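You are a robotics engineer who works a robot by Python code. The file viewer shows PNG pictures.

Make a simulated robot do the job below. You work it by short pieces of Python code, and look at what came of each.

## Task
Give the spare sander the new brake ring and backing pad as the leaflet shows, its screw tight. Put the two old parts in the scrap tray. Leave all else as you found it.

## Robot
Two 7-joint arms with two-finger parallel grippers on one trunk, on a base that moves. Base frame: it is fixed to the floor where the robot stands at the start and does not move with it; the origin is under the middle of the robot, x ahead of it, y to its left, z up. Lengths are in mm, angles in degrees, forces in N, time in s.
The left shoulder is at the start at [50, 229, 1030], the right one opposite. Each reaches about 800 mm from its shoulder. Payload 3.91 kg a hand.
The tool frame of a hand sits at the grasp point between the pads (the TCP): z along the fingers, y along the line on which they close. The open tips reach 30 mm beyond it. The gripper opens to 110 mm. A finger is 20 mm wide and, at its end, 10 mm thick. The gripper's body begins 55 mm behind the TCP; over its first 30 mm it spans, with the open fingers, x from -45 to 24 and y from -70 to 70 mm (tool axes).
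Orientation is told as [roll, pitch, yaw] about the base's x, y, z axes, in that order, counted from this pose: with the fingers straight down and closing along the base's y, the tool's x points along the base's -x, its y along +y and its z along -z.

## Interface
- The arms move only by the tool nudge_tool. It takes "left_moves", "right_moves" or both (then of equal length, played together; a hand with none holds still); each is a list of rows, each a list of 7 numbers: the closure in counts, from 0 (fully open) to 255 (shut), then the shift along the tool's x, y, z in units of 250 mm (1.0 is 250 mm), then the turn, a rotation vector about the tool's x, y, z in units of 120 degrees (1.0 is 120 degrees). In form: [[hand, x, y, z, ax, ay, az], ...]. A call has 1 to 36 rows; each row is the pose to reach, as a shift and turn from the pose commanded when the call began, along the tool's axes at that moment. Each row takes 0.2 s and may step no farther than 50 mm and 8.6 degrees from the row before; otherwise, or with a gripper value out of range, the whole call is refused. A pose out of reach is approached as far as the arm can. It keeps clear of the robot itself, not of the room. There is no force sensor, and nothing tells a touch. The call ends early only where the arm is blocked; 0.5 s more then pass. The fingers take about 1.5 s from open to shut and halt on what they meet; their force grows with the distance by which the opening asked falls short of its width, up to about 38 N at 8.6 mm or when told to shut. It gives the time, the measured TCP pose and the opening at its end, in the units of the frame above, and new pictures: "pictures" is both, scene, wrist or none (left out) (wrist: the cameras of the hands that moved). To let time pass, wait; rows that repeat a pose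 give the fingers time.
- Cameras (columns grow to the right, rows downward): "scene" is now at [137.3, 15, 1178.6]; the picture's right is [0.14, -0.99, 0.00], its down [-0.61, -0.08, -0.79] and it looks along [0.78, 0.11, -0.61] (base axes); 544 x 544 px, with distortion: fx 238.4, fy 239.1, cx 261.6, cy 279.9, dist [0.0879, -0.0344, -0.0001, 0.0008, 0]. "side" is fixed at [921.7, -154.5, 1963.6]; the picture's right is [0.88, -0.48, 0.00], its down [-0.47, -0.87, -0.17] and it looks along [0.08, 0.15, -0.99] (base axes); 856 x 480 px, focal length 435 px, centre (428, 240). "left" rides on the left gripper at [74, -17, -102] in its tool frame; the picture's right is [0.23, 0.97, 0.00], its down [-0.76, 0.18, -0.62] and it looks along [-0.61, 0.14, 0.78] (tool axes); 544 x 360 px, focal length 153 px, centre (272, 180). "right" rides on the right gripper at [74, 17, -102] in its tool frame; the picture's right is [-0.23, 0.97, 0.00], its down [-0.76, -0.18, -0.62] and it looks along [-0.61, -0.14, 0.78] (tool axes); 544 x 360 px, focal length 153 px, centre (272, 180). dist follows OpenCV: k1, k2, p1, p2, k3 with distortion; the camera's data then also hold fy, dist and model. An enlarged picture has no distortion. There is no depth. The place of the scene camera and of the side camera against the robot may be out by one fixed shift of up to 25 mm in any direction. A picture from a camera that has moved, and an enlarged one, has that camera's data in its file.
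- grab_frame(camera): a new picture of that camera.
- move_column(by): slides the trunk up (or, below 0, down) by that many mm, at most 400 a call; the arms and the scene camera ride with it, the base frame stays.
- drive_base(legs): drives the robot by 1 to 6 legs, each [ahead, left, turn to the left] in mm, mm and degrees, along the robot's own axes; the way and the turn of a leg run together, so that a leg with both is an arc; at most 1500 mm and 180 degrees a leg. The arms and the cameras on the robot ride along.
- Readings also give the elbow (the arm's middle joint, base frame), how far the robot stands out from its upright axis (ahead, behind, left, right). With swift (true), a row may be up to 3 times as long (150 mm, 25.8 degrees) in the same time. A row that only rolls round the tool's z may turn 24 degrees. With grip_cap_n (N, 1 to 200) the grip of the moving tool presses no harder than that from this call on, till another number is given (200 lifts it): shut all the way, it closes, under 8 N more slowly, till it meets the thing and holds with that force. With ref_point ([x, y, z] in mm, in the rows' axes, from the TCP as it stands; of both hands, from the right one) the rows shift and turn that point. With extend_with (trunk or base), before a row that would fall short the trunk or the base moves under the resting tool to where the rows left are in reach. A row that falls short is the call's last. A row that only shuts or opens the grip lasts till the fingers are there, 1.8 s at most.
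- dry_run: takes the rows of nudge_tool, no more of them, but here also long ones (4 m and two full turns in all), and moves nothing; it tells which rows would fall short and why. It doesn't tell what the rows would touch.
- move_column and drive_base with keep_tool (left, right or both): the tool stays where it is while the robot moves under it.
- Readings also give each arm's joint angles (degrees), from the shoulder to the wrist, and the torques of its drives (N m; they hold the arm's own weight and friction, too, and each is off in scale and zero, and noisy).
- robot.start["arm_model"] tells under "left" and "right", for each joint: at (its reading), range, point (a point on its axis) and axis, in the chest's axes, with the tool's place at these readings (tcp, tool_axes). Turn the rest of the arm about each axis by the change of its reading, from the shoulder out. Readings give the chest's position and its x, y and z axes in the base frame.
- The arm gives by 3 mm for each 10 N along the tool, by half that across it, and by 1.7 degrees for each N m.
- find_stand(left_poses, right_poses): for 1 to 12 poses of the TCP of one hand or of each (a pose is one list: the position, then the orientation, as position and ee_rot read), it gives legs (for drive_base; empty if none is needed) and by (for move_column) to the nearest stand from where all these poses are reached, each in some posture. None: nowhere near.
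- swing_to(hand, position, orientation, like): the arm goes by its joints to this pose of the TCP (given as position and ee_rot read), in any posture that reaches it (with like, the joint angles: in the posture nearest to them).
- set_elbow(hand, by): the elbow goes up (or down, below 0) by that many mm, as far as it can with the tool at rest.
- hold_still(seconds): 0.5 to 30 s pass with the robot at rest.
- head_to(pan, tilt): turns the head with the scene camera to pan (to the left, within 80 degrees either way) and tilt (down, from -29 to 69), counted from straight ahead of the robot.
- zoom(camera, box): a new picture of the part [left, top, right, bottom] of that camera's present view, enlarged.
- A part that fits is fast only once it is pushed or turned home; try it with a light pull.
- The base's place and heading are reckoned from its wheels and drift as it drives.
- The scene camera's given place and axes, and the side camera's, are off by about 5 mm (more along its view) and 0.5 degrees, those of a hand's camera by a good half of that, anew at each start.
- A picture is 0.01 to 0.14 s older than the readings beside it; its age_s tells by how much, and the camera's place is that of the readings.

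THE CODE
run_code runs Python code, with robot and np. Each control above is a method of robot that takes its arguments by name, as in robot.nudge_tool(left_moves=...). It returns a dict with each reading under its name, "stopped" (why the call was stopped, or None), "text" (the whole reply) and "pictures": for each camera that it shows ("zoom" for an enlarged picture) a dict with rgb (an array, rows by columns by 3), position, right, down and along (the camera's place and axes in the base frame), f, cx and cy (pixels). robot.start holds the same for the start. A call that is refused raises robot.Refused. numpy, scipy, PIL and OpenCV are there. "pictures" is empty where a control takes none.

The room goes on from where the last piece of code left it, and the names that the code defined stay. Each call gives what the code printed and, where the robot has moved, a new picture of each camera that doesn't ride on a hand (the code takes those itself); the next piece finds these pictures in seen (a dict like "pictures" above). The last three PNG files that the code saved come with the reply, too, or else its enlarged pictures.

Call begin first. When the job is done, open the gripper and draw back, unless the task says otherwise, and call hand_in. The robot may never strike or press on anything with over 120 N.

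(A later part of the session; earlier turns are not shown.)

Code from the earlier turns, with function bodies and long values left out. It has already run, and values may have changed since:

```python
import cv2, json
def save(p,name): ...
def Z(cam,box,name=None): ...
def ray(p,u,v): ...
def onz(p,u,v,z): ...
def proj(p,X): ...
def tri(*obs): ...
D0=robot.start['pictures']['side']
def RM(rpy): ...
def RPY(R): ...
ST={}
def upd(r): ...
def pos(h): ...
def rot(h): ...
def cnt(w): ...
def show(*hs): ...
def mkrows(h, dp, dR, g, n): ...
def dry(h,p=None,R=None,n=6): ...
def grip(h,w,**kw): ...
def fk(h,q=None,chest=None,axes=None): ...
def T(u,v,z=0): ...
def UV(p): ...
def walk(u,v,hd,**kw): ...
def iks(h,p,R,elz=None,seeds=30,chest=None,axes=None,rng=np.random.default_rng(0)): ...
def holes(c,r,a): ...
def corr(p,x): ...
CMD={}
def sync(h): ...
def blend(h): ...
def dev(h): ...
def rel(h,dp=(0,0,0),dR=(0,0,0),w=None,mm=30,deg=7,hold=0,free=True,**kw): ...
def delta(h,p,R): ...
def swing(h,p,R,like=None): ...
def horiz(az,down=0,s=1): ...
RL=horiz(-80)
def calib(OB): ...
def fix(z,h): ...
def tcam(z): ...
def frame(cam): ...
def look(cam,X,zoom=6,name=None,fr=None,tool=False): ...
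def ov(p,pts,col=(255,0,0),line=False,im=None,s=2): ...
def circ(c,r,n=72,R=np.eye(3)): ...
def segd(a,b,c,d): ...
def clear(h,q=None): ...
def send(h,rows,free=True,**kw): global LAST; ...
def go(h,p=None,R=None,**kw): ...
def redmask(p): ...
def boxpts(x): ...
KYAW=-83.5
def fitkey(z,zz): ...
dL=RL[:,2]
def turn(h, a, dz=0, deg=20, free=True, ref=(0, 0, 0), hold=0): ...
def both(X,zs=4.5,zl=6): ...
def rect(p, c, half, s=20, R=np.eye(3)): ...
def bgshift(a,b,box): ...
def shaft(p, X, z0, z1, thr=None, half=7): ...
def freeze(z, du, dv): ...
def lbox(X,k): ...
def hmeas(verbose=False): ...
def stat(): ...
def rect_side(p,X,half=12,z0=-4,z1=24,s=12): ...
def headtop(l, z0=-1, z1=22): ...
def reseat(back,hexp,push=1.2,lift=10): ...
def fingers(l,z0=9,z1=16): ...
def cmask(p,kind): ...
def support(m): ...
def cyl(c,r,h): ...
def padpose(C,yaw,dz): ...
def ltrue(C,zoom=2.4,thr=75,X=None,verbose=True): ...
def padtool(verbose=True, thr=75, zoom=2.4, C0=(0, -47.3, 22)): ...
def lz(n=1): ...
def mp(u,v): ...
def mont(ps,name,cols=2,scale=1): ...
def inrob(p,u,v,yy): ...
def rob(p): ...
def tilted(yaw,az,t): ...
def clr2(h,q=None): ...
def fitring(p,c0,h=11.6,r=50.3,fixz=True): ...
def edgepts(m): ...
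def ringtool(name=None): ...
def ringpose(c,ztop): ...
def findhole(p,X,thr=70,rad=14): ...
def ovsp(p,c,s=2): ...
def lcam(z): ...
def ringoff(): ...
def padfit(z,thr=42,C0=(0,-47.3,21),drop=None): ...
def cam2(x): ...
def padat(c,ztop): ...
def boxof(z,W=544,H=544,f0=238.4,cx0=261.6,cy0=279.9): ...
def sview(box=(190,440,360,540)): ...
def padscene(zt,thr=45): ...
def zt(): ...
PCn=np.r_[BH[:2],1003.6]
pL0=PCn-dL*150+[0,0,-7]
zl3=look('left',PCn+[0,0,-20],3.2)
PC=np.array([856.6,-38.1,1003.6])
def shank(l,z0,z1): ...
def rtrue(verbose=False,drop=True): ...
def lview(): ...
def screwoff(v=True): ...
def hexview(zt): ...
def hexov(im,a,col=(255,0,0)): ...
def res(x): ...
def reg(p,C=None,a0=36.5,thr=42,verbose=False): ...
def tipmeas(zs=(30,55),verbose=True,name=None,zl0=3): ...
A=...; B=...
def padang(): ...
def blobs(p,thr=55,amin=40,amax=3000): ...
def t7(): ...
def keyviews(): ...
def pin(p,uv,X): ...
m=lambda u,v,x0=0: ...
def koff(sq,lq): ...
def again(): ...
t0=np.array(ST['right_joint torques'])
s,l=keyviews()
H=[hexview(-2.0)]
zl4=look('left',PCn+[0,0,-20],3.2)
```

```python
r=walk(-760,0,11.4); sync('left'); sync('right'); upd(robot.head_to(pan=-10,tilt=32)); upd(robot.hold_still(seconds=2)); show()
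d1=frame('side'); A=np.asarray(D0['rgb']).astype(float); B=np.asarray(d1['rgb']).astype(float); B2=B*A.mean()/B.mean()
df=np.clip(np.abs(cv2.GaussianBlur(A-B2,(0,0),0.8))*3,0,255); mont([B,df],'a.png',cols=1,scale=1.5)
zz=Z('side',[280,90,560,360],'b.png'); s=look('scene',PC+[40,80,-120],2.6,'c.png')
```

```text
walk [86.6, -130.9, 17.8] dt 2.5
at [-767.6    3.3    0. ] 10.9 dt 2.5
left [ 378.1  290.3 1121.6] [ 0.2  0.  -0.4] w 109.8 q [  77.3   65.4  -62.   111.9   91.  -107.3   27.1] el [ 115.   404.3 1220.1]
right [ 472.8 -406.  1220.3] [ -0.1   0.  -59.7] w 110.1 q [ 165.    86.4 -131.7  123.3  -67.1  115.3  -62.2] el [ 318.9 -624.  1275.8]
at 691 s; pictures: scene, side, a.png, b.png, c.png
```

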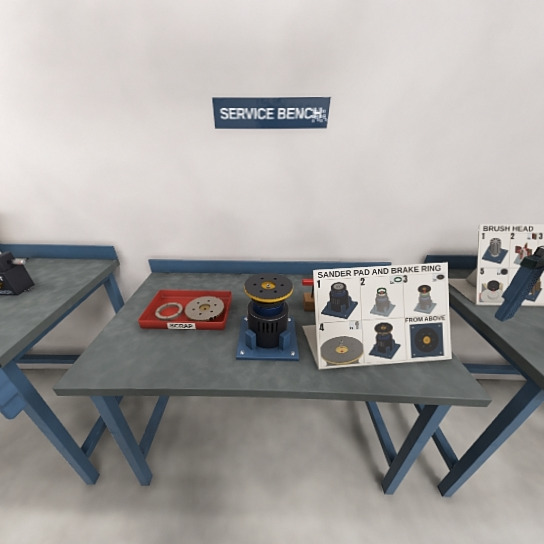

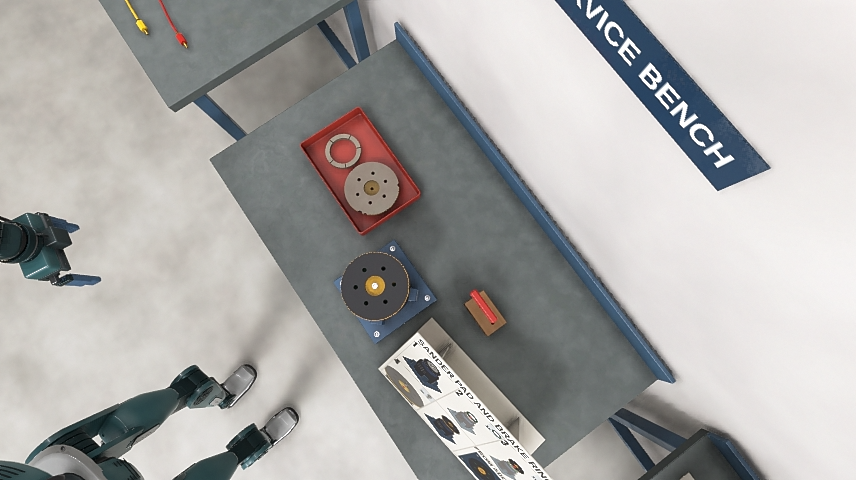

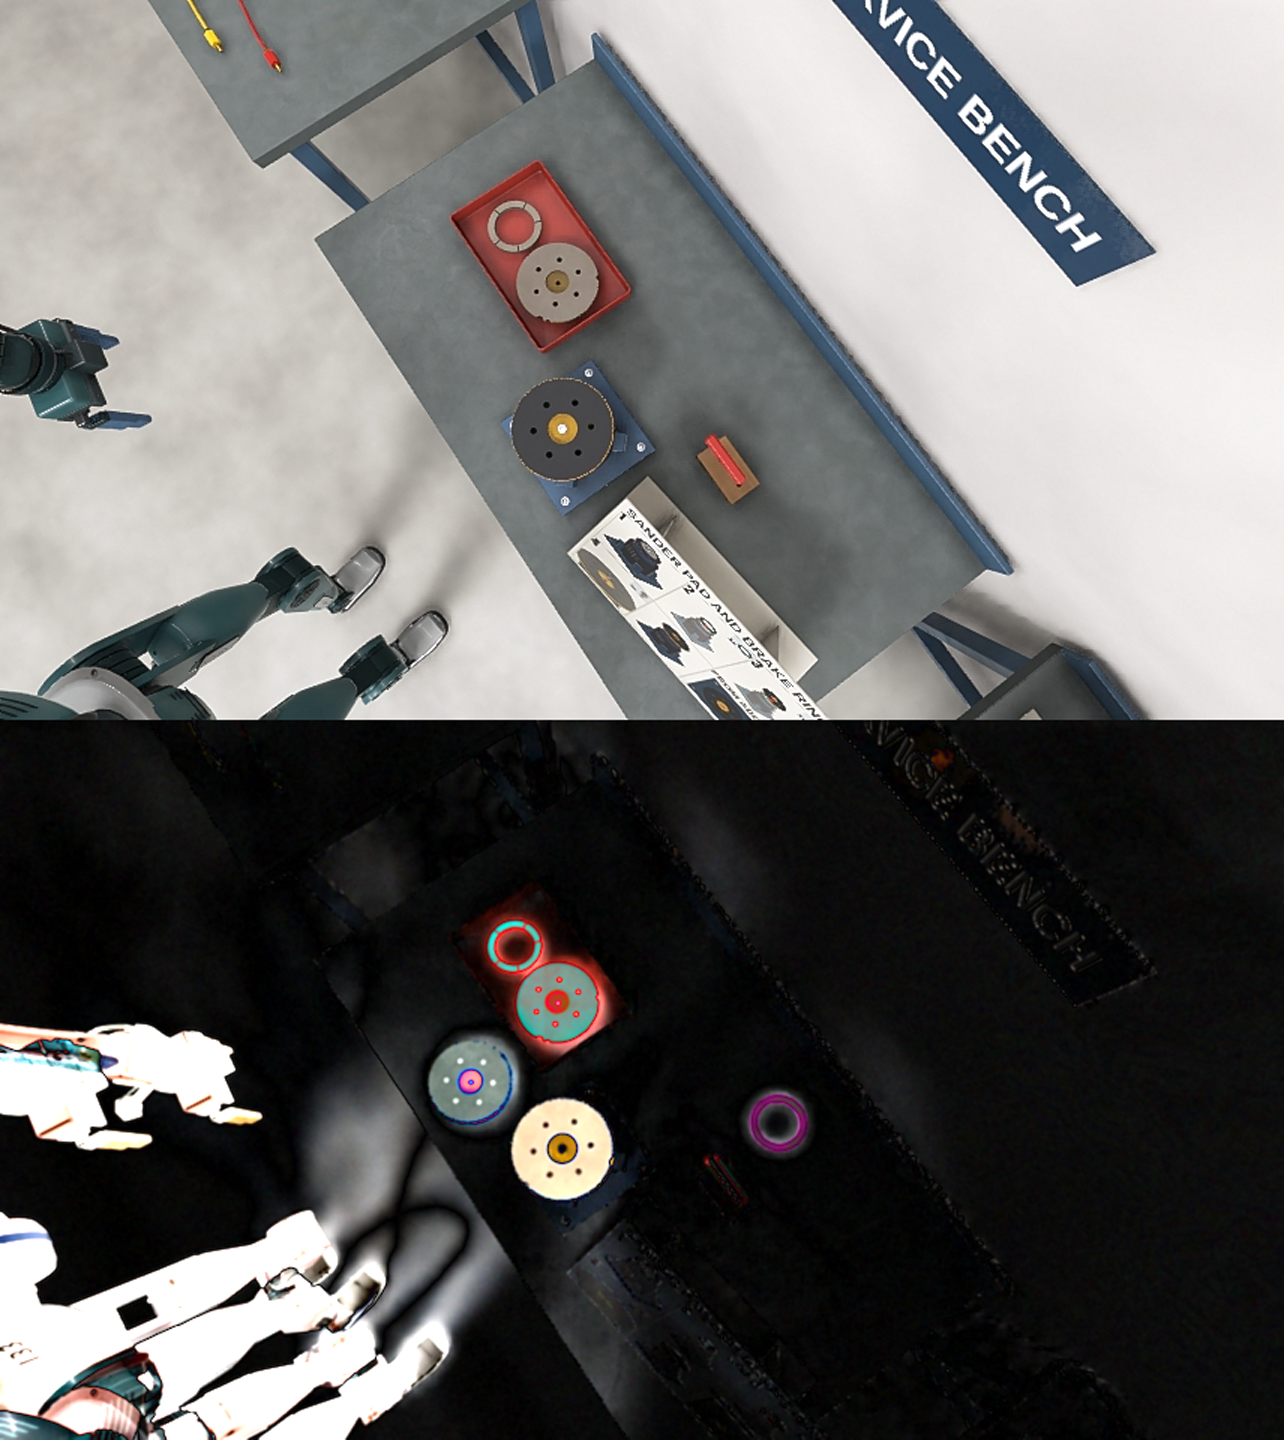

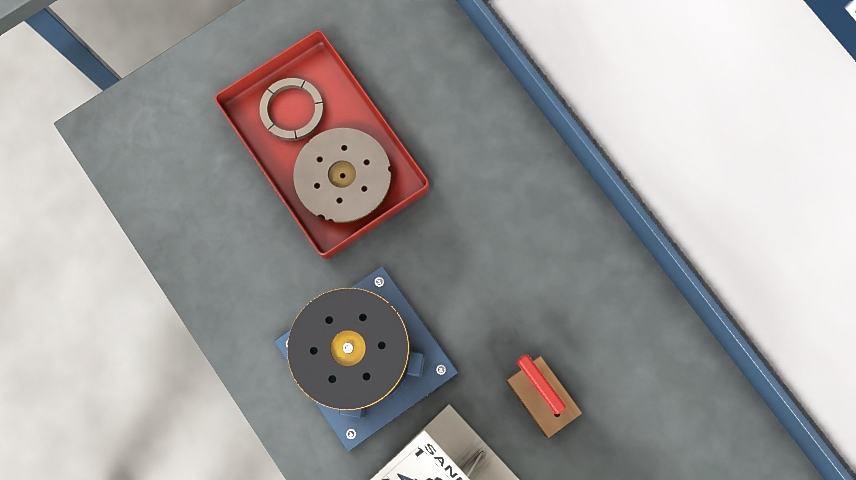

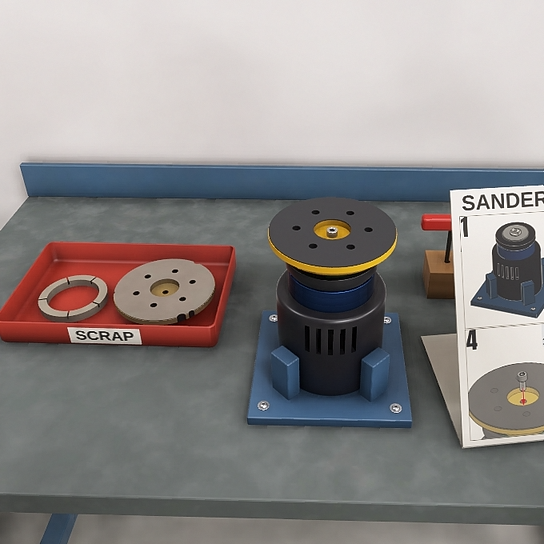

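Request:
hand_in()

```text
Handed in.
```

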